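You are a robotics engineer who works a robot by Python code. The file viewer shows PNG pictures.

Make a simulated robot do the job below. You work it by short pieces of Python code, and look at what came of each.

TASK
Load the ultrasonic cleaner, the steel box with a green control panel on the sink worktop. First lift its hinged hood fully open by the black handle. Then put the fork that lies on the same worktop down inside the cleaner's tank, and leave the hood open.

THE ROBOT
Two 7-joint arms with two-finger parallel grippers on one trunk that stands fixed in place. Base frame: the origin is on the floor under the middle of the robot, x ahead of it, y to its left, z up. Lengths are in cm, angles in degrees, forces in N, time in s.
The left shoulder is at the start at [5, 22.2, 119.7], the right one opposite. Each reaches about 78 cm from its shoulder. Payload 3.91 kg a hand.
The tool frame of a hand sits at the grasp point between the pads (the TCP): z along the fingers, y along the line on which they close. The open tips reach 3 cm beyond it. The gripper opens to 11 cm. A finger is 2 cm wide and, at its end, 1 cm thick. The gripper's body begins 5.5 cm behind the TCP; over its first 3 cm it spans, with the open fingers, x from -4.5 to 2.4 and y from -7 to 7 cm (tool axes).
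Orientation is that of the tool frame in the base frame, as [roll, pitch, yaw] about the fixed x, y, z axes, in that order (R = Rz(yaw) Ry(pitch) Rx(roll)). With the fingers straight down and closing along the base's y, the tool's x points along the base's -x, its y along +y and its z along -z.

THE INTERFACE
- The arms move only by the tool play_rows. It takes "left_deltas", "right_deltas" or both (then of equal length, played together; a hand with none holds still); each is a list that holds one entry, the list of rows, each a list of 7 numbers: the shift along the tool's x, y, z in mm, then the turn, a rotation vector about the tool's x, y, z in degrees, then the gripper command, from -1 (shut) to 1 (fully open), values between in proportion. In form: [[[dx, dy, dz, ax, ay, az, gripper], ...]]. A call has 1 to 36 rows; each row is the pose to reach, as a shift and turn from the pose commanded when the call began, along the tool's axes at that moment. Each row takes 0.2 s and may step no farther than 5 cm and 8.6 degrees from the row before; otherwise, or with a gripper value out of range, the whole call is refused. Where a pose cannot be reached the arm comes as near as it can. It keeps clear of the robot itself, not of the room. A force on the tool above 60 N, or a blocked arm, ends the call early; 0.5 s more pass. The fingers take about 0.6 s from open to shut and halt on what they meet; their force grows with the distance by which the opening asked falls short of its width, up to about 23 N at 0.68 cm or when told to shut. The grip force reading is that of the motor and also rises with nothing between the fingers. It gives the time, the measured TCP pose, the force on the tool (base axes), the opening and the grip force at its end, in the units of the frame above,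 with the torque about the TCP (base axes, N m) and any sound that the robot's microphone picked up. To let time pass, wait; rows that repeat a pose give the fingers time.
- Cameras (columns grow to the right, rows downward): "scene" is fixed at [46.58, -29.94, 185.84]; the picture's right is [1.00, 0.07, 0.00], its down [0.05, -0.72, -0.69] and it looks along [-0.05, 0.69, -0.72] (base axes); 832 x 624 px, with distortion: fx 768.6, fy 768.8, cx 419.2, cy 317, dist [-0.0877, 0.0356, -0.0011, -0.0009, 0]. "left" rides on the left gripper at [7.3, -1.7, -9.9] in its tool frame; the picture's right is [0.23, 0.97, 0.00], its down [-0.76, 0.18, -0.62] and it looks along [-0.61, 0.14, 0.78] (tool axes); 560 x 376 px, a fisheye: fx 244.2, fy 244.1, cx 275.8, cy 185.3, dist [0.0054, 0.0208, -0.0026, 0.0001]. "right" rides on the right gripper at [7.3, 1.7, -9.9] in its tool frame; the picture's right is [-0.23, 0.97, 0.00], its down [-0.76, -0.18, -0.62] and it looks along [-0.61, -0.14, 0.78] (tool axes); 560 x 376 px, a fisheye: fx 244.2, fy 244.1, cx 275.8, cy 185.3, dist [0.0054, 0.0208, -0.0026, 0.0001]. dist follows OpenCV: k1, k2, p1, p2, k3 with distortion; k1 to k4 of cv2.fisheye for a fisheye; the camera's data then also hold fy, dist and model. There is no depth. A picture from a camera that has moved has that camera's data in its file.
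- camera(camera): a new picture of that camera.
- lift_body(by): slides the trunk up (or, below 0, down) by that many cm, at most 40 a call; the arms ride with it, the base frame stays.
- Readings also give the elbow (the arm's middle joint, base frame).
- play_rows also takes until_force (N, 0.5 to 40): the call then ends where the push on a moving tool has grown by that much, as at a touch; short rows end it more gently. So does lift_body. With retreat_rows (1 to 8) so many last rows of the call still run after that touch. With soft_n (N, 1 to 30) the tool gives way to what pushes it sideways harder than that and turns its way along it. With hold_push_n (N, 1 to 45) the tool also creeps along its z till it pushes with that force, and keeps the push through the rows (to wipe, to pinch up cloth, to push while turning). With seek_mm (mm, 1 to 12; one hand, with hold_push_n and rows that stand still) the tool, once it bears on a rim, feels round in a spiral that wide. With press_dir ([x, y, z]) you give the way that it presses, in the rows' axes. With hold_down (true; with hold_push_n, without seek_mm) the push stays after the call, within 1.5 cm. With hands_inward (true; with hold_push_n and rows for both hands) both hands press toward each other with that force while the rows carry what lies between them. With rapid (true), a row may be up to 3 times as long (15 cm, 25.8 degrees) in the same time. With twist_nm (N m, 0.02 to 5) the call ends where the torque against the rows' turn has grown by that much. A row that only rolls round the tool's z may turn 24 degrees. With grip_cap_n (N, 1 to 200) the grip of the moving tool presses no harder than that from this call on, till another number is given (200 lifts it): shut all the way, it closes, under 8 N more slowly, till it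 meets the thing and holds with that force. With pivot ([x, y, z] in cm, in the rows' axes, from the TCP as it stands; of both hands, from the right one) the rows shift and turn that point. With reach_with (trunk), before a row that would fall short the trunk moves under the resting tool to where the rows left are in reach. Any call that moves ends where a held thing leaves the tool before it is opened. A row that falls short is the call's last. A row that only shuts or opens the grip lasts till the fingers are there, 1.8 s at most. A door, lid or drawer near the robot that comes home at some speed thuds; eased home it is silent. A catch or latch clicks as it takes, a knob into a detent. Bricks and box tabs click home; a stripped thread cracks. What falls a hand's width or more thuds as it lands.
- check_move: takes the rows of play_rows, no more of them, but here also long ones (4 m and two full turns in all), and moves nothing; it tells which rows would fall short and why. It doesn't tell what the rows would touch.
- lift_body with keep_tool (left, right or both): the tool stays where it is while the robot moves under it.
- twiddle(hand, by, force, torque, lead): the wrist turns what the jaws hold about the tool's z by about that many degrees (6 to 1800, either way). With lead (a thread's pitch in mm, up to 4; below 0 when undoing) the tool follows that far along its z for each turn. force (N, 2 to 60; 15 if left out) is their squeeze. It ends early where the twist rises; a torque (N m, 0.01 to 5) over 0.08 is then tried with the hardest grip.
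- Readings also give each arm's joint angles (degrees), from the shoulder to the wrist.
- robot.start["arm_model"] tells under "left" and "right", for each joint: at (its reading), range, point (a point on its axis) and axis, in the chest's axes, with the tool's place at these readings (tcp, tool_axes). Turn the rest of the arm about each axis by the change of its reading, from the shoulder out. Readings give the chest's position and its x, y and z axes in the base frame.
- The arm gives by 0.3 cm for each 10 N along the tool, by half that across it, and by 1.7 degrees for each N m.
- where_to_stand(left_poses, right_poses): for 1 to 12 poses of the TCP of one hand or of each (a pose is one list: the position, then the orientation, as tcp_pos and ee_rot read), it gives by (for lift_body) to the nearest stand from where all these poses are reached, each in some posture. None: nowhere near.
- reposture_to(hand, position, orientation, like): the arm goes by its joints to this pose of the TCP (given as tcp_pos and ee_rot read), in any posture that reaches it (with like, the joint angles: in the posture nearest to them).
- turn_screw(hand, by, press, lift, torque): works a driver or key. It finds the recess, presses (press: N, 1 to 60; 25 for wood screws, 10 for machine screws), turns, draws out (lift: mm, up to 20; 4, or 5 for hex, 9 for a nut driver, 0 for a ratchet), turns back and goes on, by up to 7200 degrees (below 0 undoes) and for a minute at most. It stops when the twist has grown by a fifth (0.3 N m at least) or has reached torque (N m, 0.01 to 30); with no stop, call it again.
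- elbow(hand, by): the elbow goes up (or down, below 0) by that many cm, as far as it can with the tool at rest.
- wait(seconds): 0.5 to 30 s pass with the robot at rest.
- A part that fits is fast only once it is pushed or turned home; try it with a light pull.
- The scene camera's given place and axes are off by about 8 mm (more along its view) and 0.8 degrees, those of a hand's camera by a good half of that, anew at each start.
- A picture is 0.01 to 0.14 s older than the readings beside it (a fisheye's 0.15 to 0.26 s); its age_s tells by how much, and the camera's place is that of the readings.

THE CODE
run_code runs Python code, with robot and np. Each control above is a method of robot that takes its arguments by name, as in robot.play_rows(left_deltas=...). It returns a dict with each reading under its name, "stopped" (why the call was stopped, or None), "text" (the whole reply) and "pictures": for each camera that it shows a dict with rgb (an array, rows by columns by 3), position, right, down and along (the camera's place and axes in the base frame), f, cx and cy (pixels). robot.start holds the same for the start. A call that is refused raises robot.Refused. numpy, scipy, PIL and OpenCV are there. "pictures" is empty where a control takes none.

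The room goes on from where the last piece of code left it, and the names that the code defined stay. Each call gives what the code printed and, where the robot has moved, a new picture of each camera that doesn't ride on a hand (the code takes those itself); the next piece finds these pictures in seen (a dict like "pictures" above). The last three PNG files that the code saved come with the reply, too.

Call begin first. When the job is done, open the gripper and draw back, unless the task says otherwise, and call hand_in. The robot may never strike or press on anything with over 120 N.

Request:
begin()

```text
The code runs in /workdir/runs/start0.
t: 0.0
left_tcp_pos: [22.69, 25.59, 139.09]
left_ee_rot: [-179.9, 0.0, 180.0]
left_ft_force: [-0.7, 0.1, -0.1]
left_ft_torque: [-0.01, 0.01, 0.01]
left_grip_width: 10.98
left_grip_force: 0.1
left_joint angles: [12.8, 143.6, 33.8, 95.6, -23.3, 115.2, -146.2]
left_elbow: [1.18, 38.91, 144.09]
right_tcp_pos: [27.57, 4.43, 136.01]
right_ee_rot: [179.9, 0.0, 179.8]
right_ft_force: [0.5, -0.3, 0.1]
right_ft_torque: [-0.01, -0.04, 0.02]
right_grip_width: 11.0
right_grip_force: 0.0
right_joint angles: [139.0, 2.4, -78.0, 72.8, -43.5, 112.4, -94.3]
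right_elbow: [24.41, -21.49, 142.53]
trunk travel left (down, up): [-43.9, 4.3]
chest position: [0.09, -0.09, 119.76]
chest axes: [[1.0, 0.0, 0.0], [0.0, 1.0, 0.0], [0.0, 0.0, 1.0]]
at 0 s; pictures: scene
```

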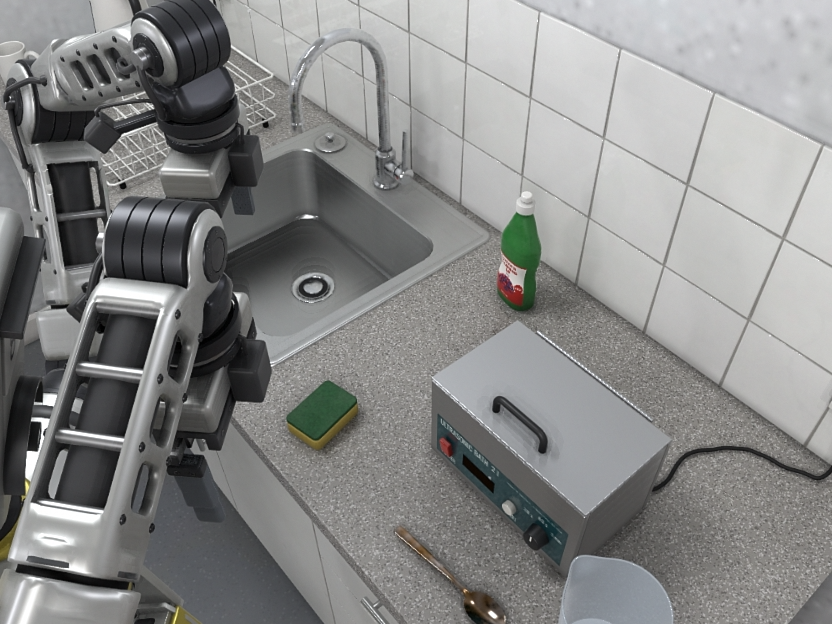

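```python
from PIL import Image
import cv2, json
print(robot.start.keys())
print(robot.start['arm_model'])
S=robot.start['pictures']['scene']
print({k:v for k,v in S.items() if k!='rgb'})
def save(p,name,scale=1):
    im=Image.fromarray(p['rgb'])
    if scale!=1: im=im.resize((int(im.width*scale),int(im.height*scale)),Image.LANCZOS)
    im.save(name)
L=robot.camera(camera='left'); R=robot.camera(camera='right')
print(L['text'])
save(L['pictures']['left'],'l.png',2); save(R['pictures']['right'],'r.png',2); save(S,'s.png',2)
print({k:v for k,v in L['pictures']['left'].items() if k!='rgb'})
```

```text
dict_keys(['stopped', 'text', 't', 'left_tcp_pos', 'left_ee_rot', 'left_ft_force', 'left_ft_torque', 'left_grip_width', 'left_grip_force', 'left_joint angles', 'left_elbow', 'right_tcp_pos', 'right_ee_rot', 'right_ft_force', 'right_ft_torque', 'right_grip_width', 'right_grip_force', 'right_joint angles', 'right_elbow', 'trunk travel left (down, up)', 'chest position', 'chest axes', 'pictures', 'arm_model'])
{'left': {'at': [12.77, 143.61, 33.76, 95.63, -23.33, 115.16, -146.17], 'range': [[-66.0, 170.0], [-23.0, 147.0], [-147.0, 147.0], [2.0, 144.0], [-164.0, 164.0], [-115.0, 115.0], [-172.0, 172.0]], 'point': [[5.0, 15.78, 0.0], [5.0, 22.22, 0.0], [3.41, 27.52, 7.01], [1.18, 38.99, 24.37], [7.9, 35.44, 29.96], [22.62, 25.58, 38.3], [22.63, 25.58, 32.8]], 'axis': [[0.0, -1.0, 0.0], [0.9753, 0.0, 0.2211], [0.1779, -0.5933, -0.7851], [0.651, 0.6692, -0.3582], [-0.7518, 0.5034, -0.4258], [0.5564, 0.8309, 0.0001], [-0.0007, 0.0004, 1.0]], 'slides': [False, False, False, False, False, False, False], 'tcp': [22.64, 25.57, 19.3], 'tool_axes': [[-1.0, -0.0004, -0.0007], [-0.0004, 1.0, -0.0004], [0.0007, -0.0004, -1.0]]}, 'right': {'at': [139.0, 2.4, -78.02, 72.8, -43.46, 112.39, -94.29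], 'range': [[-66.0, 170.0], [-23.0, 147.0], [-147.0, 147.0], [2.0, 144.0], [-164.0, 164.0], [-115.0, 115.0], [-172.0, 172.0]], 'point': [[5.0, -15.78, 0.0], [5.0, -22.22, 0.0], [10.85, -22.6, 6.73], [24.25, -21.52, 22.78], [26.22, -13.69, 27.64], [27.59, 4.36, 35.14], [27.59, 4.37, 29.64]], 'axis': [[0.0, -1.0, 0.0], [0.7548, 0.0, -0.656], [0.6554, -0.0419, 0.7541], [-0.744, -0.2074, 0.6351], [0.0699, 0.9212, 0.3827], [-0.9971, 0.0759, -0.0006], [0.0007, 0.0019, -1.0]], 'slides': [False, False, False, False, False, False, False], 'tcp': [27.6, 4.39, 16.14], 'tool_axes': [[-1.0, 0.001, -0.0007], [0.001, 1.0, 0.0019], [0.0007, 0.0019, -1.0]]}}
{'position': array([ 46.58, -29.94, 185.84]), 'right': array([0.9975, 0.0707, 0.    ]), 'down': array([ 0.0509, -0.7185, -0.6937]), 'along': array([-0.049 ,  0.6919, -0.7203]), 'f': 768.6, 'cx': 419.2, 'cy': 317.0, 'fy': 768.8, 'dist': array([-0.0877,  0.0356, -0.0011, -0.0009,  0.    ]), 'model': 'radial', 'age_s': 0.067}
taken
{'position': array([ 15.22,  23.96, 148.97]), 'right': array([-2.291e-01,  9.735e-01, -2.000e-04]), 'down': array([0.7607, 0.1791, 0.624 ]), 'along': array([ 0.6074,  0.1427, -0.7815]), 'f': 244.2, 'cx': 275.8, 'cy': 185.3, 'fy': 244.1, 'dist': array([ 0.0054,  0.0208, -0.0026,  0.0001]), 'model': 'fisheye', 'age_s': 0.201}
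at 0 s; pictures: l.png, r.png, s.png
```

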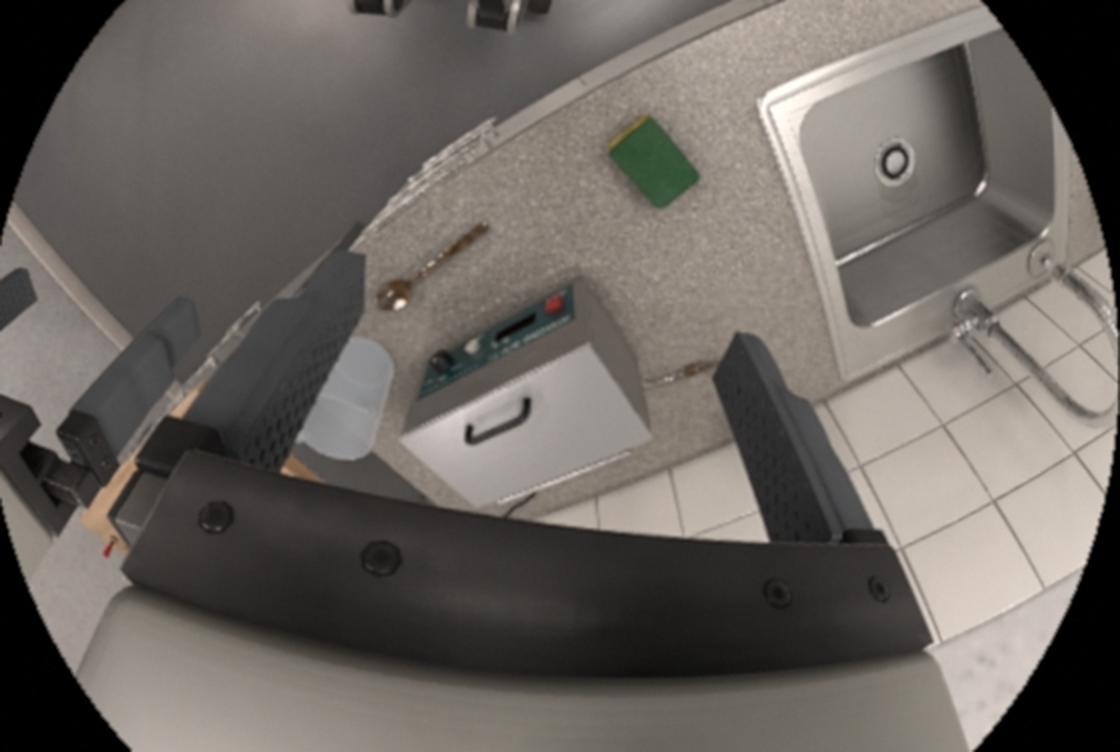

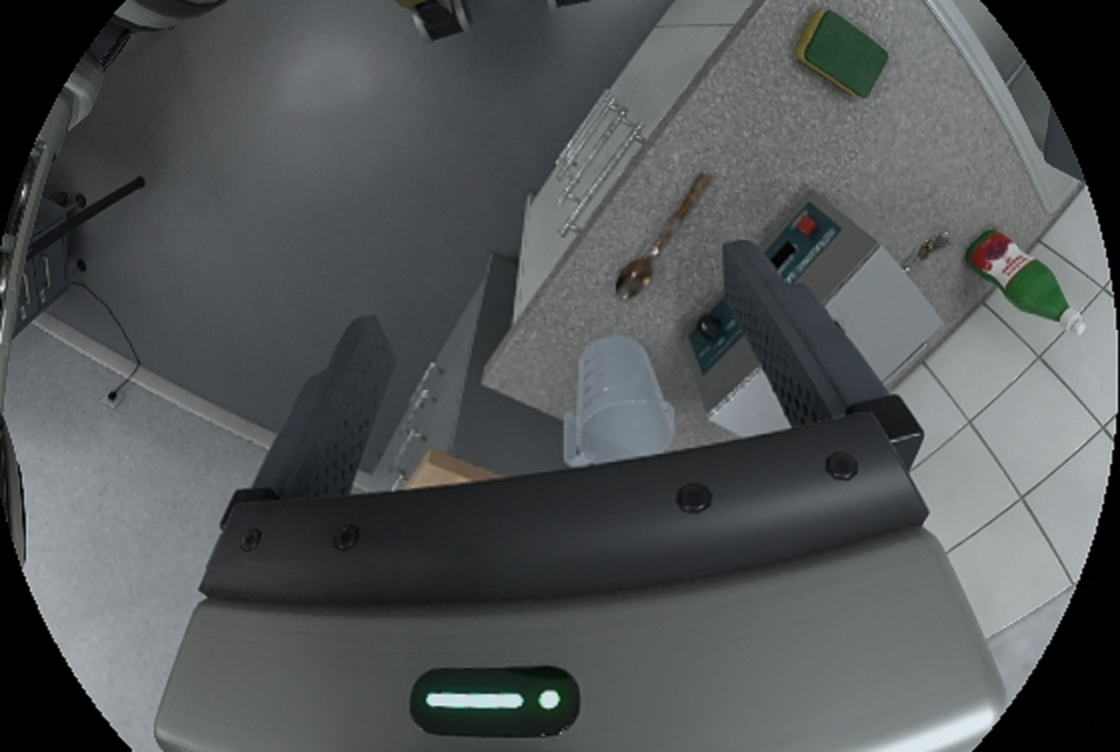

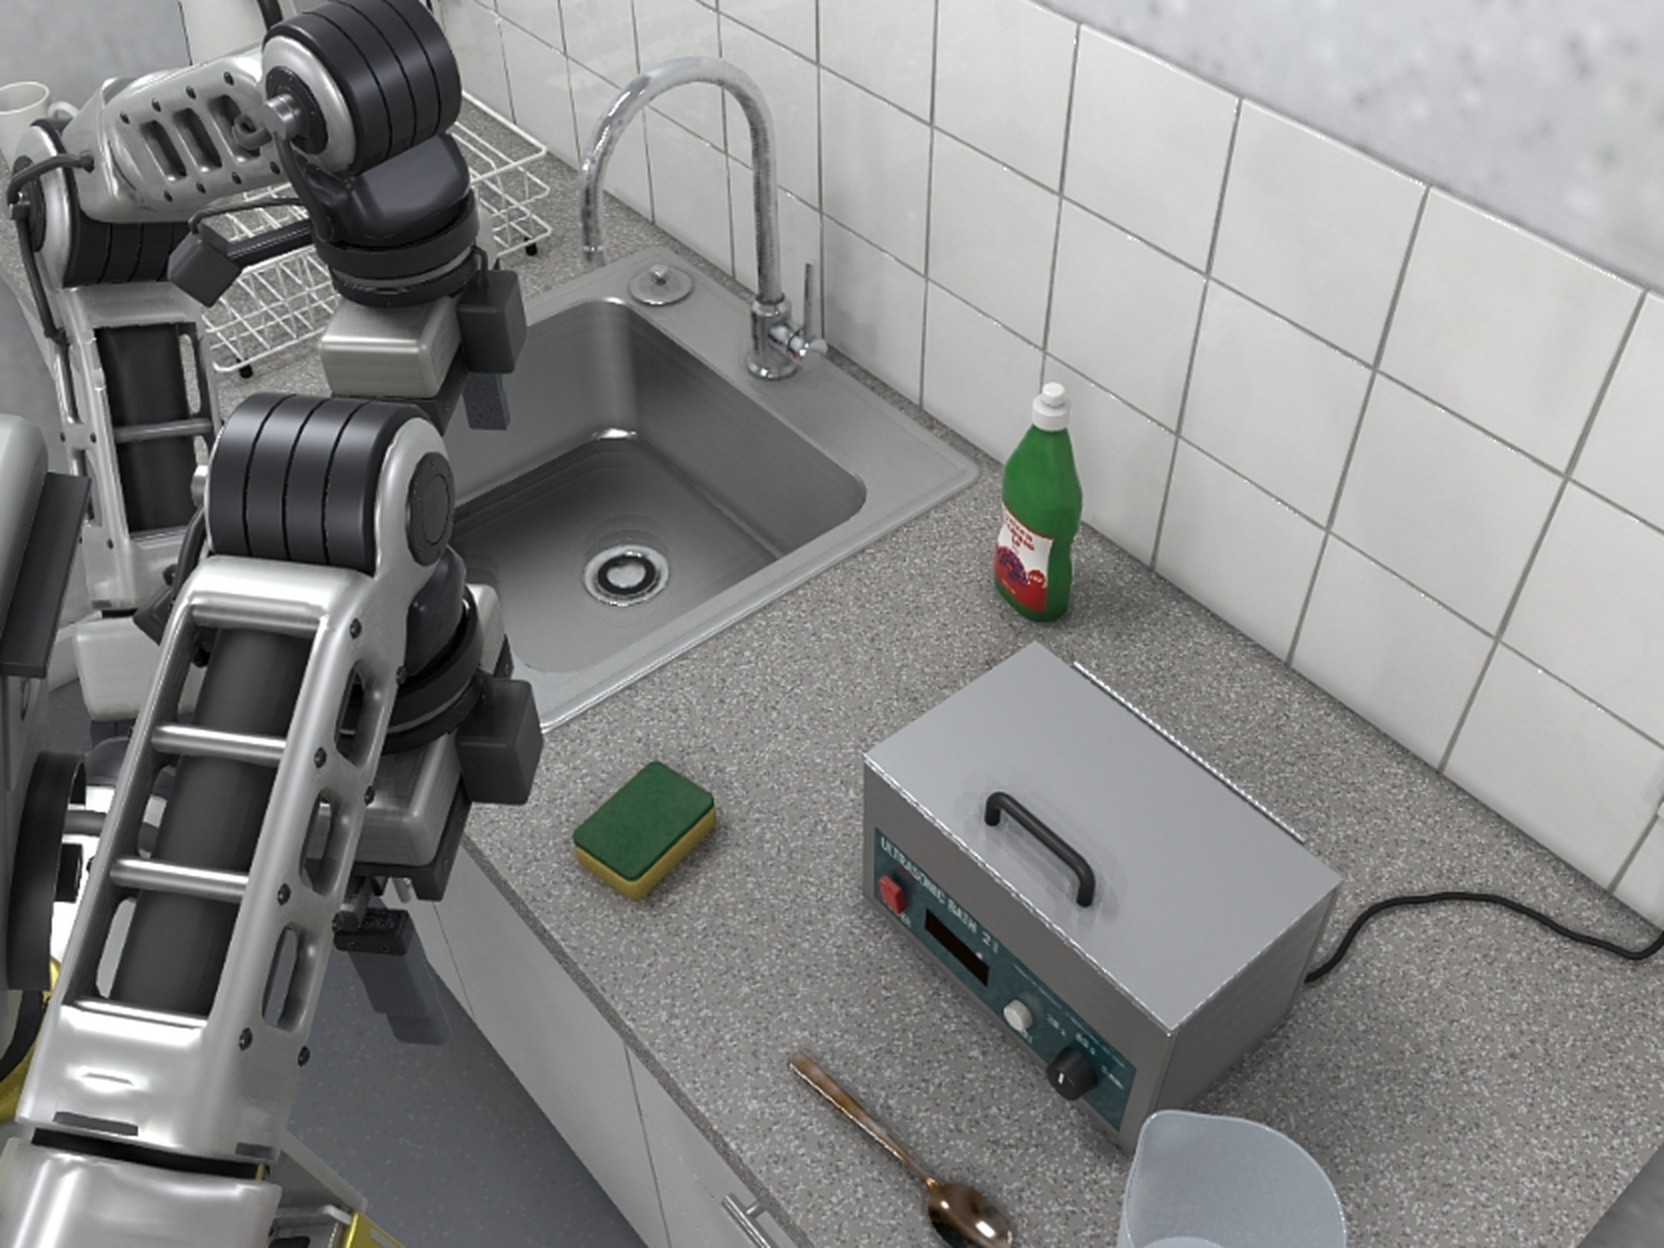

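```python
from scipy.spatial.transform import Rotation as Rot
def Kmat(p): return np.array([[p['f'],0,p['cx']],[0,p.get('fy',p['f']),p['cy']],[0,0,1.]])
def ray(p,uv):
    pts=np.array(uv,float).reshape(1,1,2)
    if p['model']=='fisheye':
        x=(pts[0,0,0]-p['cx'])/p['f']; y=(pts[0,0,1]-p['cy'])/p['fy']
        thd=np.hypot(x,y); k=p['dist']; th=thd
        for _ in range(30):
            f=th*(1+k[0]*th**2+k[1]*th**4+k[2]*th**6+k[3]*th**8)-thd
            df=1+3*k[0]*th**2+5*k[1]*th**4+7*k[2]*th**6+9*k[3]*th**8
            th-=f/df
        d=np.array([np.sin(th)*x/max(thd,1e-9),np.sin(th)*y/max(thd,1e-9),np.cos(th)])
    else:
        n=cv2.undistortPoints(pts,Kmat(p),np.array(p['dist']))[0,0]
        d=np.array([n[0],n[1],1.])
    w=d[0]*np.array(p['right'])+d[1]*np.array(p['down'])+d[2]*np.array(p['along'])
    return np.array(p['position'],float), w/np.linalg.norm(w)
def proj(p,X):
    X=np.atleast_2d(np.array(X,float))-p['position']
    c=np.stack([X@p['right'],X@p['down'],X@p['along']],1)
    if p['model']=='fisheye':
        r=np.hypot(c[:,0],c[:,1]); th=np.arctan2(r,c[:,2]); k=p['dist']
        thd=th*(1+k[0]*th**2+k[1]*th**4+k[2]*th**6+k[3]*th**8)
        return np.stack([p['f']*thd*c[:,0]/np.maximum(r,1e-9)+p['cx'],p['fy']*thd*c[:,1]/np.maximum(r,1e-9)+p['cy']],1)
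    return cv2.projectPoints(c,np.zeros(3),np.zeros(3),Kmat(p),np.array(p['dist']))[0][:,0]
def tri(obs):
    A=np.zeros((3,3));b=np.zeros(3);rs=[]
    for p,uv in obs:
        o,d=ray(p,uv); M=np.eye(3)-np.outer(d,d); A+=M;b+=M@o; rs.append((o,d))
    X=np.linalg.solve(A,b)
    return X.round(2),[round(float(np.linalg.norm(np.cross(X-o,d))),2) for o,d in rs]
def onz(p,uv,z):
    o,d=ray(p,uv); return (o+d*(z-o[2])/d[2]).round(2)
L0=L['pictures']['left'];R0=R['pictures']['right'];S0=S
h=lambda a,b:(a/2-.25,b/2-.25)
print('lid FL',tri([(S0,h(866,757)),(L0,h(590,343)),(R0,h(879,245))]))
print('lid BL',tri([(S0,h(1036,641)),(L0,h(652,436)),(R0,h(942,322))]))
print('lid FR',tri([(S0,h(1171,1030)),(L0,h(402,437)),(R0,h(709,416))]))
print('lid BR',tri([(S0,h(1341,877)),(L0,h(478,506))]))
print('red',tri([(S0,h(890,893)),(L0,h(555,303)),(R0,h(805,224))]))
print('spoon end',tri([(S0,h(797,1056)),(L0,h(486,228)),(R0,h(707,176))]))
print('sponge',tri([(S0,h(656,762)),(L0,h(699,177)),(R0,h(888,57))]))
print('handle L',tri([(S0,h(993,820)),(L0,h(527,400))]))
print('handle R',tri([(S0,h(1085,902)),(L0,h(468,428))]))
print('bottle top',tri([(S0,h(1053,388)),(R0,h(1080,325))]))
```

```text
lid FL (array([ 43.56,  35.03, 105.91]), [0.48, 0.37, 0.7])
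lid BL (array([ 55.22,  46.6 , 106.13]), [0.28, 0.54, 0.74])
lid FR (array([ 62.36,  15.42, 106.61]), [0.42, 0.61, 0.92])
lid BR (array([ 73.84,  26.66, 107.74]), [0.16, 0.16])
red (array([45.57, 31.6 , 95.14]), [0.51, 0.5, 0.9])
spoon end (array([39.66, 21.08, 90.1 ]), [0.66, 0.31, 0.89])
sponge (array([26.31, 45.32, 91.23]), [0.63, 0.27, 0.54])
handle L (array([ 52.18,  29.69, 107.52]), [0.02, 0.02])
handle R (array([ 57.78,  23.54, 108.03]), [0.09, 0.09])
bottle top (array([ 56.92,  72.06, 109.68]), [0.17, 0.17])
at 0 s; pictures: none, as the robot has not moved
```

```python
for n,uv in dict(w1=(1155,568),w2=(1290,666),w3=(1443,769),w4=(1610,891),w0=(920,405),bot=(1035,605),e1=(470,835),e2=(800,1245),jug=(1230,1200)).items():
    print(n,onz(S0,h(*uv),89.5))
print('fork tip',tri([(L0,h(712,366)),(R0,h(947,236))]), onz(L0,h(712,366),90),onz(R0,h(947,236),90),onz(L0,h(647,385),90))
print('tap',tri([(S0,h(770,370)),(L0,h(965,303))]))
print('tap top',onz(S0,h(700,65),120))
AM=robot.start['arm_model']
def fk(hand,q,chest=np.array([0.09,-0.09,119.76]),full=False):
    m=AM[hand]; Rm=np.eye(3); t=np.zeros(3); pts=[]
    for i in range(7):
        a=np.array(m['axis'][i]);a=a/np.linalg.norm(a); p=np.array(m['point'][i])
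        pts.append(Rm@p+t+chest)
        Ri=Rot.from_rotvec(a*np.radians(q[i]-m['at'][i])).as_matrix()
        t=t+Rm@(p-Ri@p); Rm=Rm@Ri
    P=Rm@np.array(m['tcp'])+t+chest; RR=Rm@np.array(m['tool_axes']).T
    return (P,RR,np.array(pts)) if full else (P,RR)
print(fk('left',robot.start['left_joint angles'],full=True))
pts=np.array(AM['left']['point']); print(np.linalg.norm(pts[3]-pts[1]),np.linalg.norm(pts[5]-pts[3]))
```

```text
w1 [68.19 73.02 89.5 ]
w2 [79.   61.58 89.5 ]
w3 [90.13 50.9  89.5 ]
w4 [100.85  39.55  89.5 ]
w0 [45.98 95.54 89.5 ]
bot [57.14 67.46 89.5 ]
e1 [12.96 38.98 89.5 ]
e2 [41.38  8.66 89.5 ]
jug [69.06 13.4  89.5 ]
fork tip (array([51.19, 56.91, 92.98]), [0.91, 0.91]) [54.22 59.2  90.  ] [51.87 59.03 90.  ] [60.34 50.18 90.  ]
tap (array([ 29.68, 104.67,  87.33]), [0.81, 0.81])
tap top [ 23.84 106.51 120.  ]
(array([ 22.70210067,  25.47274505, 139.08845203]), array([[-9.99999392e-01,  7.46333063e-04,  1.14418054e-03],
       [ 7.45707046e-04,  9.99999568e-01, -7.92346177e-04],
       [-1.14493144e-03, -7.91212405e-04, -9.99999357e-01]]), array([[  5.09      ,  15.69      , 119.76      ],
       [  5.09      ,  22.13      , 119.76      ],
       [  3.4965348 ,  27.43125447, 126.76826438],
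       [  1.25698467,  38.90336181, 144.12564231],
       [  7.96836006,  35.35284549, 149.72566679],
       [ 22.67366515,  25.49020409, 158.08843589],
       [ 22.68610951,  25.48804235, 152.5884413 ]]))
29.828211478397428 28.87120711019891
at 0 s; pictures: none, as the robot has not moved
```

```python
from scipy.spatial.transform import Slerp
np.set_printoptions(precision=2,suppress=True)
state=dict(robot.start)
GR={'left':1.0,'right':1.0}
def upd(r):
    for k,v in r.items():
        if k not in('pictures',): state[k]=v
    return r
def pose(hand):
    return np.array(state[hand+'_tcp_pos'],float), Rot.from_euler('xyz',state[hand+'_ee_rot'],degrees=True).as_matrix()
def eul(Rm): return Rot.from_matrix(Rm).as_euler('xyz',degrees=True)
def frame(z,xhint):
    z=np.array(z,float);z/=np.linalg.norm(z); x=np.array(xhint,float); x=x-z*(x@z); x/=np.linalg.norm(x)
    return np.stack([x,np.cross(z,x),z],1)
def rows_for(hand,way,grip=None,step=3.0,astep=6.0,start=None):
    P0,R0_=start if start is not None else pose(hand)
    g=GR[hand] if grip is None else grip
    rows=[];Pp,Rp=P0,R0_
    for P,Rm in way:
        P=np.array(P,float)
        ang=np.degrees(Rot.from_matrix(Rp.T@Rm).magnitude())
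        n=max(1,int(np.ceil(np.linalg.norm(P-Pp)/step-1e-6)),int(np.ceil(ang/astep-1e-6)))
        sl=Slerp([0,1],Rot.from_matrix([Rp,Rm]))
        for i in range(1,n+1):
            s=i/n; p=Pp+(P-Pp)*s; r=sl(s).as_matrix()
            rows.append([*map(float,R0_.T@(p-P0)*10),*map(float,Rot.from_matrix(R0_.T@r).as_rotvec(degrees=True)),float(g)])
        Pp,Rp=P,Rm
    return rows
def show(r,hand):
    print('stop',r.get('stopped'),'| t',r.get('t'),'| pos',r[hand+'_tcp_pos'],'rot',r[hand+'_ee_rot'],'F',r[hand+'_ft_force'],'T',r[hand+'_ft_torque'],'w',r[hand+'_grip_width'],'gf',r[hand+'_grip_force'],'\n   q',r[hand+'_joint angles'],'elb',r[hand+'_elbow'],'chest',r.get('chest position'))
def check(hand,way,**kw):
    rows=rows_for(hand,way,**kw)
    r=robot.check_move(**{hand+'_deltas':[rows]}); print(len(rows),r['text']); return r
def move(hand,way,grip=None,step=3.0,astep=6.0,start=None,hold=0,**kw):
    rows=rows_for(hand,way,grip,step,astep,start)
    rows+= [rows[-1]]*hold
    r=upd(robot.play_rows(**{hand+'_deltas':[rows]},**kw))
    if grip is not None: GR[hand]=grip
    show(r,hand); return r
def cam(hand,name=None,scale=2):
    robot.wait(seconds=0.5)
    p=robot.camera(camera=hand)['pictures'][hand]
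    if name: save(p,name,scale)
    return p
U=np.array([0.70,-0.714,0]);U/=np.linalg.norm(U);N=np.array([-U[1],U[0],0]);Z=np.array([0,0,1.])
Rv=frame([0.35,0.15,-1],[-1,0.15,0])
way=[((44,55,130),Rv)]
check('left',way)
```

```text
13 left hand would fall short: row 9, 10, 11, 12, 13 (row 9: joint 6, 7 at its end (1 is at the shoulder); short by 2.6 cm and 2.0 degrees; another posture of the arm reaches the last pose; with reach_with the robot looks for a place from which the rows are in reach)
at 0 s; pictures: scene
```

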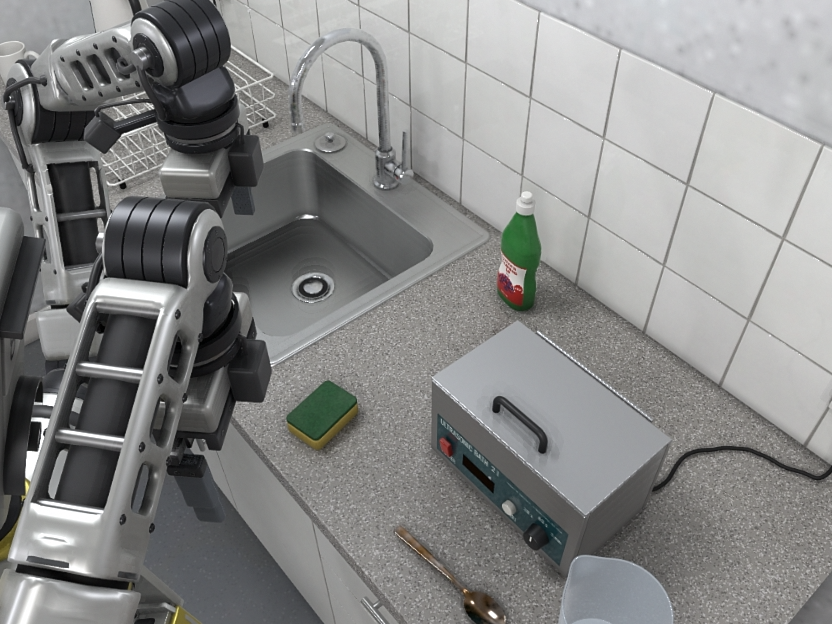

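```python
from scipy.optimize import least_squares
def chest(): return np.array(state['chest position'],float)
def ik(hand,P,Rm,q0,ch=None,wq=0.002,margin=4):
    ch=chest() if ch is None else np.array(ch,float)
    rg=np.array(AM[hand]['range']); lo=rg[:,0]+margin; hi=rg[:,1]-margin
    q0=np.clip(np.array(q0,float),lo+1e-3,hi-1e-3)
    def res(q):
        p,r=fk(hand,q,ch)
        return np.r_[p-P,np.degrees(Rot.from_matrix(r@Rm.T).as_rotvec())*0.3,wq*(q-q0)]
    s=least_squares(res,q0,bounds=(lo,hi),max_nfev=60)
    e=res(s.x)
    return s.x,np.linalg.norm(e[:3]),np.linalg.norm(e[3:6])/0.3
def marg(hand,q):
    rg=np.array(AM[hand]['range']); return np.minimum(q-rg[:,0],rg[:,1]-q)
def iks(hand,P,Rm,ch=None,n=16,seed=0,pr=True):
    rng=np.random.default_rng(seed); rg=np.array(AM[hand]['range']); out=[]
    for i in range(n):
        q0=rng.uniform(rg[:,0]*0.8,rg[:,1]*0.8)
        q,ep,er=ik(hand,np.array(P,float),Rm,q0,ch)
        if ep<0.2 and er<0.5: out.append(q)
    out.sort(key=lambda q:-marg(hand,q).min())
    if pr:
        for q in out: print(q.round(0),'m',marg(hand,q).min().round(0),'elb',fk(hand,q,chest() if ch is None else np.array(ch),True)[2][3].round(0))
    return out
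import time;t=time.time()
o=iks('left',(44,55,130),Rv);print(time.time()-t)
```

```text
[136.   6. 100.  61.  57.  86. 104.] m 29.0 elb [ 26.  27. 141.]
[136.   6.  98.  61.  59.  87. 103.] m 28.0 elb [ 26.  27. 141.]
[ 143.    8.  111.   61. -136.  -80.  -72.] m 27.0 elb [ 23.  28. 143.]
[-17. 126.  27.  61. 114. -91. -22.] m 21.0 elb [ 12.  46. 137.]
[ 120.    7.   73.   61.  -95. -101.  -82.] m 14.0 elb [ 30.  28. 135.]
[-17. 125.  28.  61. -67.  91. 159.] m 13.0 elb [ 12.  46. 136.]
[-20. 122.  37.  61. -73.  94. 160.] m 12.0 elb [ 12.  47. 135.]
[112.  11.  58.  61. 101. 111.  99.] m 4.0 elb [ 32.  29. 131.]
[ 160.   58. -143.   61.  -73.   94.  160.] m 4.0 elb [ 13.  47. 135.]
[ 129.   65.  -88.   61. -101.  111.  161.] m 4.0 elb [ 16.  48. 129.]
[ 129.   65.  -87.   61.   79. -111.  -19.] m 4.0 elb [ 16.  48. 129.]
[ 112.   11.   58.   61.  -79. -111.  -81.] m 4.0 elb [ 32.  29. 131.]
[ 129.   65.  -88.   61.   79. -111.  -19.] m 4.0 elb [ 16.  48. 129.]
1.2694501876831055
at 0 s; pictures: none, as the robot has not moved
```

```python
def W(u,n,z): return u*U+n*N+z*Z
def UN(P): P=np.array(P,float); return np.array([P@U,P@N,P[2]])
print(UN([5,22.2,119.7]),UN([5,-22.2,119.7]),UN([53,59,90]),UN([55,26.6,109]))
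for sx in (1,-1):
    Rg=frame(W(0.35,0.25,-1),-U*sx)
    print('fork',sx); iks('left',W(2,79,91),Rg,ch=[0.09,-0.09,112],n=12)
for sx in (1,-1):
    Rg=frame(W(0.3,0.5,-1),-U*sx)
    print('handle',sx); iks('left',W(19.5,57.8,109),Rg,n=12)
for sx in (1,-1):
    Rg=frame(W(0.5,0.3,-1),-U*sx)
    print('view',sx); iks('left',W(-5,76,120),Rg,n=12)
```

```text
[-12.35  19.11 119.7 ] [ 19.35 -11.97 119.7 ] [-5.03 79.15 90.  ] [ 19.51  57.9  109.  ]
fork 1
[  87.   16.   94.   41.  -69.  -77. -108.] m 38.0 elb [ 33.  32. 111.]
[ 65.  50. -35.  41.  64. -79. -68.] m 36.0 elb [ 24.  44. 105.]
[  63.   48.  -27.   41. -122.   81.  111.] m 34.0 elb [ 24.  44. 104.]
[ 62.  47. -24.  41.  55. -82. -69.] m 33.0 elb [ 24.  43. 104.]
[ 61.  45. -17.  41.  49. -84. -71.] m 31.0 elb [ 25.  43. 103.]
[ 61.  43. -11.  41.  44. -85. -72.] m 30.0 elb [ 25.  42. 103.]
[ 62.  30.  23.  41.   9. -91. -84.] m 24.0 elb [ 28.  38. 102.]
[  60.   38.    2.   41. -149.   88.  104.] m 15.0 elb [ 26.  41. 102.]
[ 106.   25.  143.   41. -125.  -57. -106.] m 4.0 elb [ 31.  36. 118.]
[ 106.   50. -143.   41.  -37.   53.  106.] m 4.0 elb [ 25.  44. 116.]
fork -1
[ 82.  56. -81.  41. -84.  67. -65.] m 39.0 elb [ 23.  46. 110.]
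[ 85.  56. -89.  41. -79.  65. -66.] m 39.0 elb [ 23.  46. 111.]
[ 81.  56. -78.  41. -86.  68. -65.] m 39.0 elb [ 23.  46. 109.]
[  70.   53.  -51.   41. -104.   75.  -66.] m 39.0 elb [ 23.  45. 107.]
[  90.   56. -101.   41.  -71.   62.  -67.] m 39.0 elb [ 23.  46. 112.]
[  90.   56. -101.   41.  109.  -62.  113.] m 39.0 elb [ 23.  46. 112.]
[  81.   16.   79.   41.  127.   83. -105.] m 32.0 elb [ 33.  32. 108.]
[  62.   46.  -20.   41. -128.   83.  -70.] m 32.0 elb [ 25.  43. 104.]
[  61.   34.   13.   41. -160.   90.  -80.] m 4.0 elb [ 27.  39. 102.]
handle 1
[ 90.  51. -80.  99.  65. -85.  -2.] m 30.0 elb [ 25.  44. 120.]
[ 73.  46. -55.  99.  55. -97.  -9.] m 18.0 elb [ 26.  43. 114.]
[  56.   31.  -27.   99.   34. -111.  -24.] m 4.0 elb [ 28.  37. 107.]
[  56.   31.  -27.   99. -146.  111.  156.] m 4.0 elb [ 28.  37. 107.]
[  56.   31.  -27.   99. -146.  111.  156.] m 4.0 elb [ 28.  37. 107.]
[  56.   31.  -27.   99.   34. -111.  -24.] m 4.0 elb [ 28.  37. 107.]
handle -1
[ 101.   52.  -94.   99. -109.   79.    0.] m 36.0 elb [ 25.  44. 123.]
[  95.   52.  -86.   99. -112.   83.   -1.] m 32.0 elb [ 25.  44. 122.]
[  66.   43.  -46.   99. -131.  101.  -12.] m 14.0 elb [ 27.  41. 112.]
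[  65.   42.  -43.   99. -132.  103.  -14.] m 12.0 elb [ 27.  41. 111.]
[  57.   33.  -29.   99. -144.  110.  -22.] m 5.0 elb [ 27.  37. 107.]
[  67.   43.  -47.   99.   50. -101.  168.] m 4.0 elb [ 27.  41. 112.]
[ 54. -19.  22.  99. 146. 111. -79.] m 4.0 elb [ 29.  13. 104.]
[  56.   31.  -27.   99. -146.  111.  -24.] m 4.0 elb [ 28.  37. 107.]
[ 54. -19.  22.  99. 145. 111. -80.] m 4.0 elb [ 29.  13. 105.]
view 1
[-38. 118.  36.  51. -52.  75. 110.] m 28.0 elb [ 16.  48. 131.]
[-38. 118.  38.  51. 126. -75. -70.] m 28.0 elb [ 16.  48. 131.]
[111.  68. -83.  51. -85.  89. 115.] m 26.0 elb [ 17.  49. 125.]
[ 113.   18.   87.   51.  -79.  -97. -116.] m 18.0 elb [ 31.  33. 131.]
[ 138.   26.  133.   51. -135.  -73. -109.] m 14.0 elb [ 24.  37. 138.]
[  81.   55.  -16.   51.   54. -107.  -70.] m 8.0 elb [ 23.  46. 119.]
[-60. 112.  80.  51. 103. -85. -65.] m 6.0 elb [ 17.  49. 126.]
[ 142.   62. -143.   51.  -53.   75.  110.] m 4.0 elb [ 16.  48. 131.]
[  79.   51.   -5.   51. -137.  111.  107.] m 4.0 elb [ 24.  45. 118.]
[  97.   22.   58.   51.  -43. -111. -108.] m 4.0 elb [ 32.  35. 124.]
view -1
[ 125.   67. -109.   51.  107.  -83.  114.] m 32.0 elb [ 16.  49. 127.]
[-36. 119.  33.  51. -50.  74. -71.] m 28.0 elb [ 16.  48. 131.]
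[110.  68. -81.  51. -86.  89. -64.] m 26.0 elb [ 17.  49. 124.]
[110.  68. -81.  51. -86.  89. -65.] m 26.0 elb [ 17.  49. 124.]
[107.  68. -76.  51. -88.  91. -64.] m 24.0 elb [ 18.  49. 124.]
[102.  67. -68.  51. -92.  92. -64.] m 23.0 elb [ 18.  49. 123.]
[-44. 115.  51.  51. -62.  79. -68.] m 22.0 elb [ 16.  48. 129.]
[-31. 126.  13.  51. -33.  69. -77.] m 21.0 elb [ 16.  46. 134.]
[-50. 113.  63.  51. 111. -81. 114.] m 16.0 elb [ 16.  49. 128.]
[ 106.   19.   75.   51.  115.  103. -114.] m 12.0 elb [ 31.  33. 128.]
[  82.   57.  -20.   51. -122.  106.  -69.] m 9.0 elb [ 22.  47. 119.]
[  79.   51.   -5.   51. -137.  111.  -73.] m 4.0 elb [ 24.  45. 118.]
at 0 s; pictures: none, as the robot has not moved
```

```python
Rv=frame(W(0.5,0.4,-1),-U)
Pv=W(-8,66,130); print(Pv,eul(Rv))
qv,ep,er=ik('left',Pv,Rv,[110,68,-81,51,-86,89,115]); print(qv,ep,er)
qv2,ep,er=ik('left',Pv,Rv,[110,68,-81,51,94,-89,-65]); print(qv2,ep,er)
qv3,ep,er=ik('left',Pv,Rv,[-30,125,20,60,-40,75,110]); print(qv3,ep,er)
q0=np.array(state['left_joint angles'])
for qq in (qv,qv2,qv3):
    print()
    for s in np.linspace(0,1,7):
        p,r,pts=fk('left',q0+(qq-q0)*s,full=True); print(p.round(0),pts[3].round(0),pts[5].round(0))
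```

```text
[ 41.53  51.92 130.  ] [156.2   23.01 124.65]
[122.68  77.2  -74.51  76.8  -89.77 105.34 130.78] 0.0005095843675849795 0.001570716164971445
[ 122.69   77.19  -74.51   76.77   90.23 -105.34  -49.24] 0.0005091456625276451 0.001569309857727788
[  7.52 122.42   4.72  76.79 -51.41  76.93 120.9 ] 0.0010143577277024612 0.003862417366392397

[ 23.  25. 139.] [  1.  39. 144.] [ 23.  25. 158.]
[ 22.  37. 140.] [ -4.  44. 138.] [ 17.  39. 158.]
[ 21.  46. 137.] [ -5.  48. 131.] [ 13.  50. 153.]
[ 24.  52. 131.] [ -3.  50. 125.] [ 14.  57. 147.]
[ 29.  54. 127.] [  2.  52. 122.] [ 20.  60. 143.]
[ 36.  53. 127.] [  7.  52. 121.] [ 26.  58. 142.]
[ 42.  52. 130.] [ 12.  51. 125.] [ 31.  53. 146.]

[ 23.  25. 139.] [  1.  39. 144.] [ 23.  25. 158.]
[ 26.  26. 149.] [ -4.  44. 138.] [ 17.  39. 158.]
[ 26.  39. 162.] [ -5.  48. 131.] [ 13.  50. 153.]
[ 26.  59. 162.] [ -3.  50. 125.] [ 14.  57. 147.]
[ 34.  70. 149.] [  2.  52. 122.] [ 20.  60. 143.]
[ 43.  64. 135.] [  7.  52. 121.] [ 26.  58. 142.]
[ 42.  52. 130.] [ 12.  51. 125.] [ 31.  53. 146.]

[ 23.  25. 139.] [  1.  39. 144.] [ 23.  25. 158.]
[ 27.  28. 139.] [  2.  40. 143.] [ 25.  30. 158.]
[ 31.  32. 138.] [  3.  42. 142.] [ 27.  35. 156.]
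[ 34.  36. 137.] [  3.  43. 141.] [ 28.  40. 155.]
[ 37.  41. 135.] [  4.  45. 139.] [ 30.  45. 152.]
[ 40.  46. 133.] [  4.  46. 138.] [ 31.  49. 149.]
[ 42.  52. 130.] [  5.  47. 136.] [ 31.  53. 146.]
at 0 s; pictures: none, as the robot has not moved
```

```python
r=upd(robot.reposture_to(hand='left',position=list(map(float,Pv)),orientation=list(map(float,eul(Rv))),like=list(map(float,qv))))
show(r,'left')
L1=cam('left','l.png')
```

```text
Traceback (most recent call last):
  File "code8", line 2, in <module>
    r=upd(robot.reposture_to(hand='left',position=list(map(float,Pv)),orientation=list(map(float,eul(Rv))),like=list(map(float,qv))))
          ~~~~~~~~~~~~~~~~~~^^^^^^^^^^^^^^^^^^^^^^^^^^^^^^^^^^^^^^^^^^^^^^^^^^^^^^^^^^^^^^^^^^^^^^^^^^^^^^^^^^^^^^^^^^^^^^^^^^^^^^^^
Refused: it found no way there; nothing moved
at 0 s; pictures: scene
```

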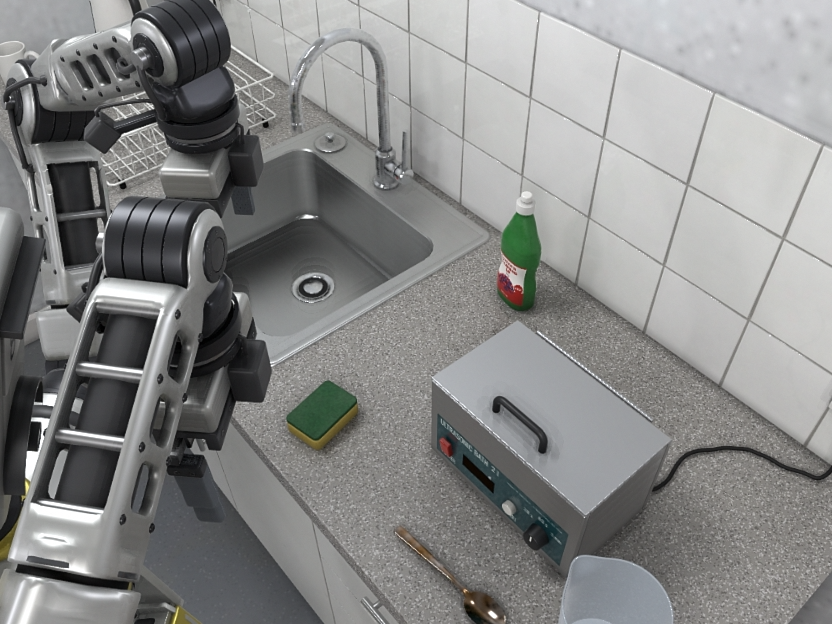

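```python
def repo(hand,P,Rm,like=None):
    kw={} if like is None else dict(like=list(map(float,like)))
    try:
        r=upd(robot.reposture_to(hand=hand,position=list(map(float,P)),orientation=list(map(float,eul(Rm))),**kw))
        show(r,hand); return r
    except robot.Refused as e:
        print('refused',e); return None
Rv=frame(W(0.6,0.6,-1),-U)
Pv=W(-7,68,127)
qv,ep,er=ik('left',Pv,Rv,[120,75,-90,65,-80,85,115]); print(qv,ep,er)
for s in np.linspace(0,1,7):
    p,r,pts=fk('left',q0+(qv-q0)*s,full=True); print(p.round(0),pts[3].round(0),pts[5].round(0))
r=repo('left',Pv,Rv,qv)
if r: L1=cam('left','l.png')
```

```text
[126.06  83.69 -86.07  85.23 -90.07  89.67 128.42] 0.00039128315553806406 0.001779717508012514
[ 23.  25. 139.] [  1.  39. 144.] [ 23.  25. 158.]
[ 22.  36. 139.] [ -4.  43. 139.] [ 17.  39. 158.]
[ 22.  46. 136.] [ -6.  47. 132.] [ 14.  50. 152.]
[ 25.  52. 131.] [ -5.  50. 125.] [ 15.  56. 146.]
[ 31.  54. 126.] [ -0.  51. 121.] [ 20.  59. 141.]
[ 38.  54. 125.] [  5.  52. 121.] [ 26.  57. 139.]
[ 44.  53. 127.] [  9.  51. 123.] [ 31.  53. 141.]
stop None | t 5.6 | pos [43.68, 52.55, 127.07] rot [146.1, 23.0, 119.7] F [0.4, -0.2, -0.4] T [0.0, 0.02, -0.03] w 10.98 gf 0.0 
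   q [12.7, 117.4, -0.4, 85.2, -60.2, 64.3, 121.9] elb [3.94, 48.6, 133.54] chest [0.1, -0.07, 119.75]
at 6 s; pictures: scene, l.png
```

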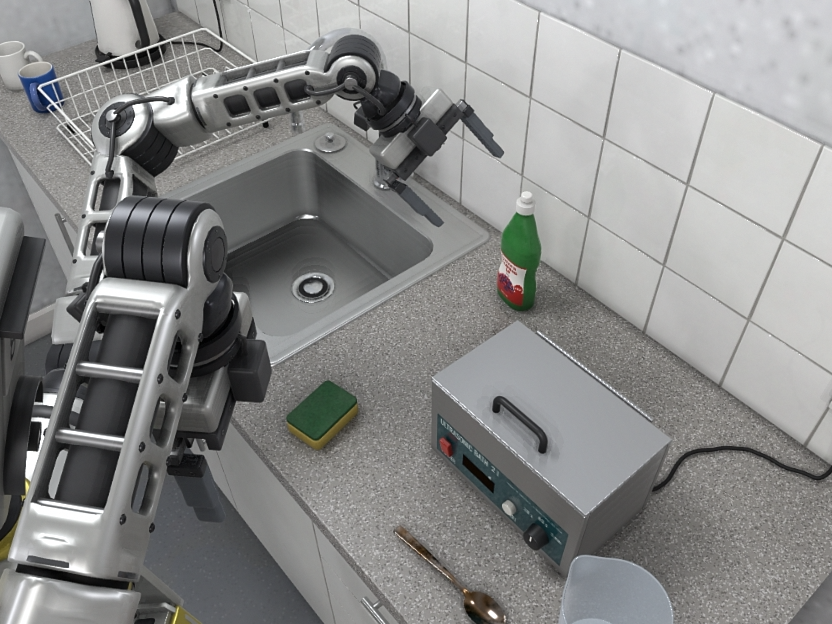

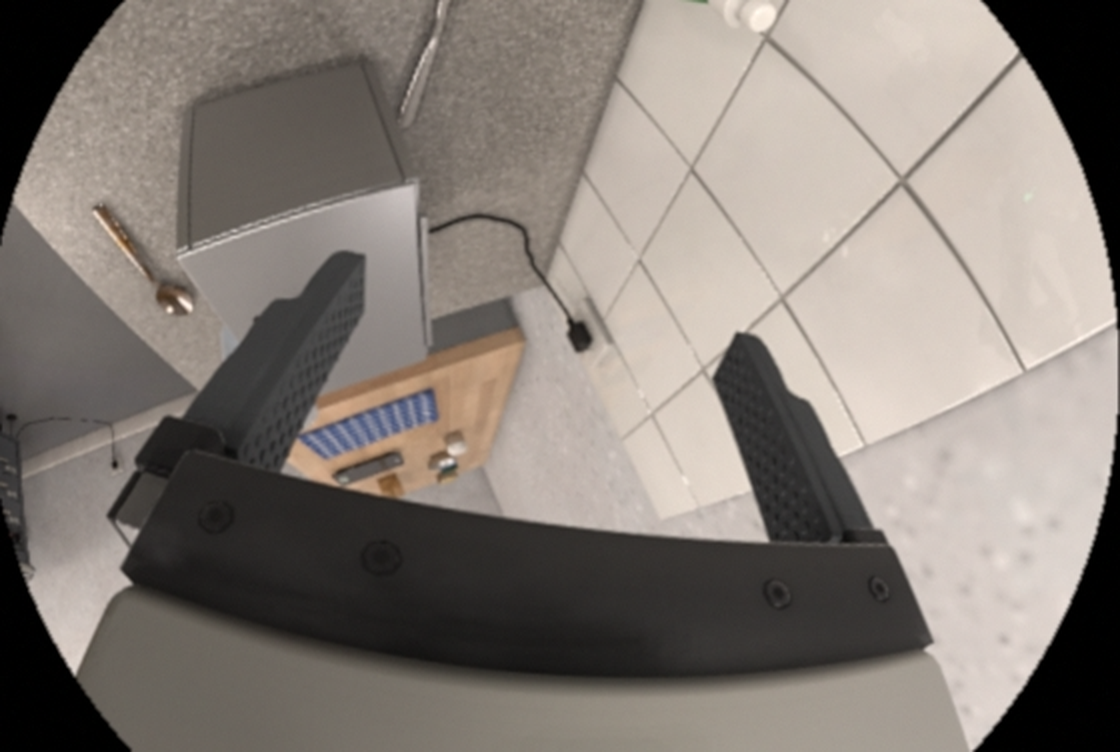

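```python
Rv2=frame(W(0.1,0.45,-1),-U)
way=[(W(-7,71,119),Rv2)]
r=check('left',way)
if 'short' not in r['text']:
    move('left',way)
    L2=cam('left','l.png')
```

```text
4 every row is in reach
stop None | t 7.4 | pos [45.87, 54.79, 118.99] rot [155.5, 4.8, 132.1] F [-0.1, -0.4, 0.8] T [0.01, 0.01, 0.0] w 10.98 gf 0.0 
   q [-11.7, 128.1, 1.4, 80.5, -62.7, 63.0, 129.8] elb [10.66, 45.67, 137.48] chest [0.09, -0.09, 119.75]
at 8 s; pictures: scene, l.png
```

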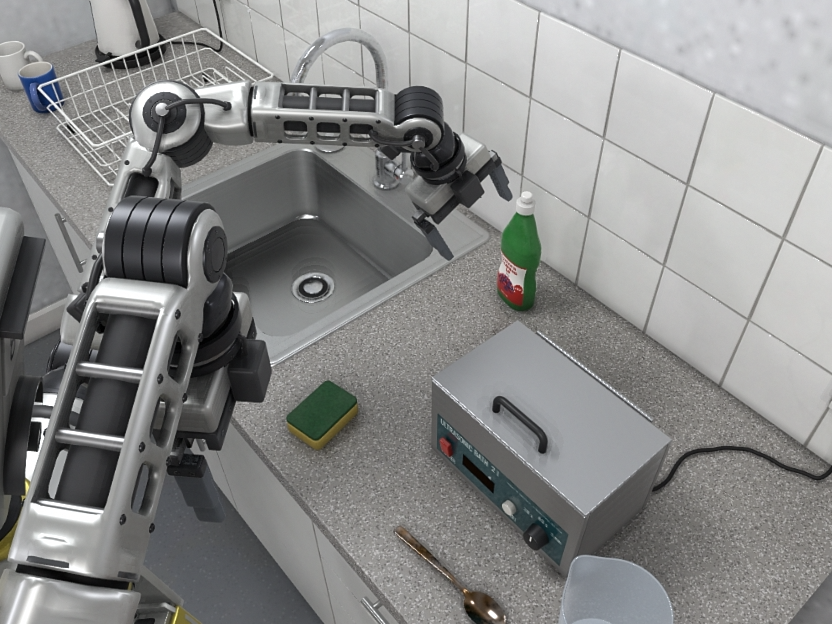

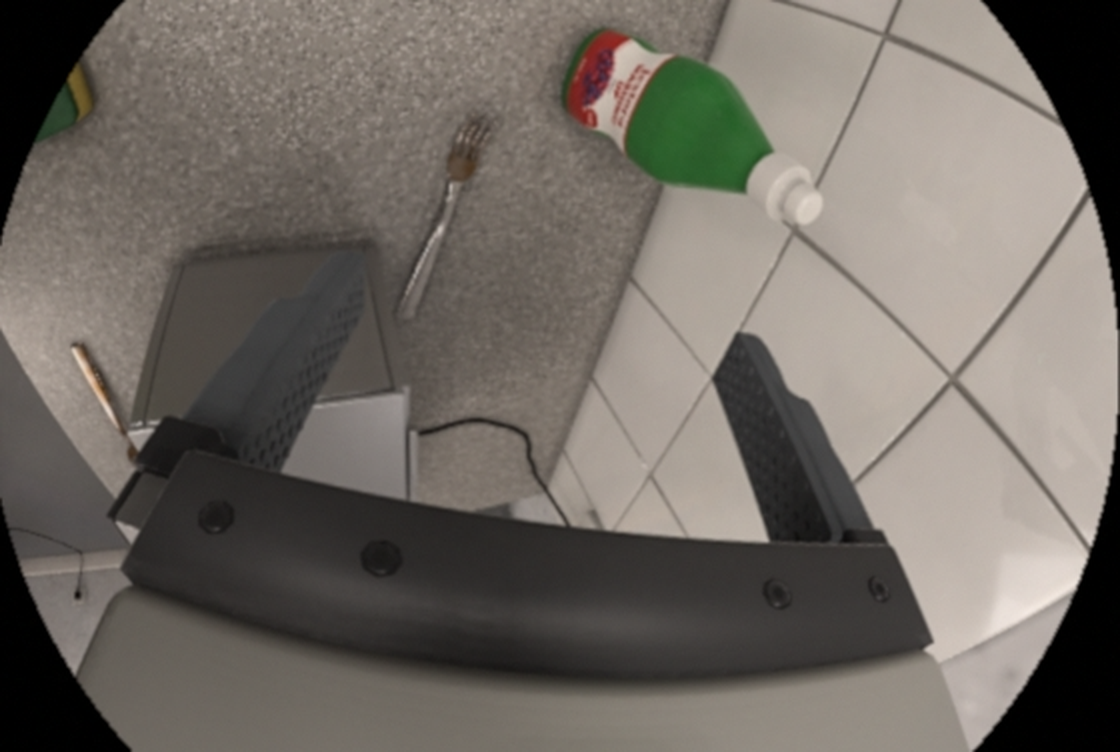

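```python
def crop(p,c,rad,name,scale=6,grid=True):
    x0,y0=int(c[0]-rad),int(c[1]-rad)
    im=Image.fromarray(p['rgb']).crop((x0,y0,x0+2*rad,y0+2*rad)).resize((2*rad*scale,2*rad*scale),Image.BICUBIC)
    if grid:
        from PIL import ImageDraw
        d=ImageDraw.Draw(im)
        for x in range((x0//10+1)*10,x0+2*rad,10):
            X=(x-x0+.5)*scale; d.line([(X,0),(X,8)],fill=(255,255,0)); d.text((X-8,10),str(x),fill=(255,255,0))
        for y in range((y0//10+1)*10,y0+2*rad,10):
            Y=(y-y0+.5)*scale; d.line([(0,Y),(8,Y)],fill=(255,255,0)); d.text((10,Y-5),str(y),fill=(255,255,0))
    if name: im.save(name)
    return im
def T(name,obs):
    X,e=tri(obs); print(name,X,'UN',UN(X),e); return X
T('handle end',[(L1,h(405,123)),(L2,h(405,318))])
T('fork tip',[(L0,h(714,366)),(L2,h(477,120))])
T('fork bowl',[(L0,h(690,371)),(L2,h(461,167))])
T('corner BL bottom',[(L1,h(362,60)),(L2,h(364,245))])
T('corner FL bottom',[(L1,h(193,105)),(L2,h(182,265)),(L0,h(580,279))])
T('lid BL',[(L0,h(652,436)),(L1,h(418,180)),(L2,h(409,390))])
T('lid FL',[(L0,h(590,343)),(L1,h(178,255)),(L2,h(130,430))])
T('spoon end',[(L0,h(486,228)),(L1,h(98,207)),(L2,h(77,345))])
T('bottle top',[(L1,h(762,17)),(L2,h(806,207))])
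for z in (88,89,90): print(z,[UN(onz(L2,h(*uv),z)) for uv in [(405,318),(440,230),(453,185),(477,120)]])
crop(L2,(220,110),70,'c.png')
```

```text
handle end [ 54.08  45.75 101.93] UN [  5.19  70.65 101.93] [0.15, 0.15]
fork tip [51.15 57.29 93.8 ] UN [-5.1  76.63 93.8 ] [0.44, 0.44]
fork bowl [53.4  54.23 93.3 ] UN [-1.34 76.1  93.3 ] [0.29, 0.29]
corner BL bottom [50.14 46.6  97.7 ] UN [ 1.83 68.43 97.7 ] [0.27, 0.27]
corner FL bottom [42.6  34.43 92.67] UN [ 5.24 54.52 92.67] [0.57, 0.27, 0.63]
lid BL [ 53.32  45.35 108.56] UN [  4.94  69.82 108.56] [0.24, 0.24, 0.08]
lid FL [ 41.82  34.21 108.77] UN [  4.85  53.81 108.77] [0.2, 0.2, 0.03]
spoon end [38.32 21.36 92.66] UN [11.57 42.32 92.66] [0.59, 0.41, 0.19]
bottle top [ 55.83  67.97 112.7 ] UN [ -9.45  87.45 112.7 ] [0.1, 0.1]
88 [array([16.98, 73.53, 88.  ]), array([ 6.83, 76.36, 88.  ]), array([ 2.28, 77.04, 88.  ]), array([-3.79, 78.26, 88.  ])]
89 [array([16.14, 73.33, 89.  ]), array([ 6.27, 76.09, 89.  ]), array([ 1.83, 76.76, 89.  ]), array([-4.1 , 77.94, 89.  ])]
90 [array([15.31, 73.12, 90.  ]), array([ 5.69, 75.81, 90.  ]), array([ 1.37, 76.46, 90.  ]), array([-4.39, 77.63, 90.  ])]
at 8 s; pictures: c.png
```

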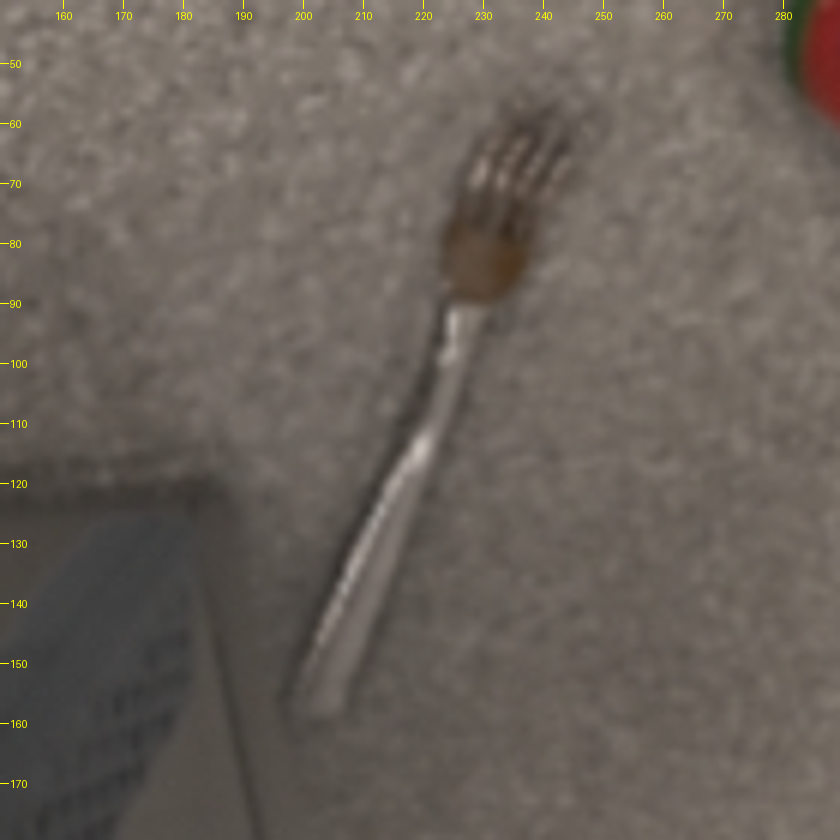

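```python
def go(hand,way,**kw):
    k2={k:v for k,v in kw.items() if k in('grip','step','astep','start')}
    r=check(hand,way,**k2)
    if 'short' in r['text']: return None
    return move(hand,way,**kw)
if go('left',[(W(-8,59,113),frame(W(0.55,0.2,-1),-U))]): L3=cam('left','l3.png')
if go('left',[(W(-3,56,122),frame(W(0.3,0.3,-1),-U)),(W(17,54,121),frame(W(0.1,0.25,-1),-N-0.3*U))]): L4=cam('left','l4.png')
```

```text
5 every row is in reach
stop None | t 9.2 | pos [36.63, 46.84, 112.97] rot [167.4, 28.0, 128.8] F [-0.1, 0.1, 0.0] T [0.0, -0.01, -0.04] w 10.98 gf 0.1 
   q [34.1, 117.5, -36.0, 107.0, -52.9, 57.9, 126.8] elb [-0.92, 49.13, 131.12] chest [0.08, -0.09, 119.75]
17 left hand would fall short: row 9, 10, 11, 12, 13, 14, 15, 16, 17 (row 9: joint 2, 7 at its end (1 is at the shoulder); short by 0.6 cm and 2.0 degrees; another posture of the arm reaches the last pose; with reach_with the robot looks for a place from which the rows are in reach)
at 10 s; pictures: scene, l3.png
```

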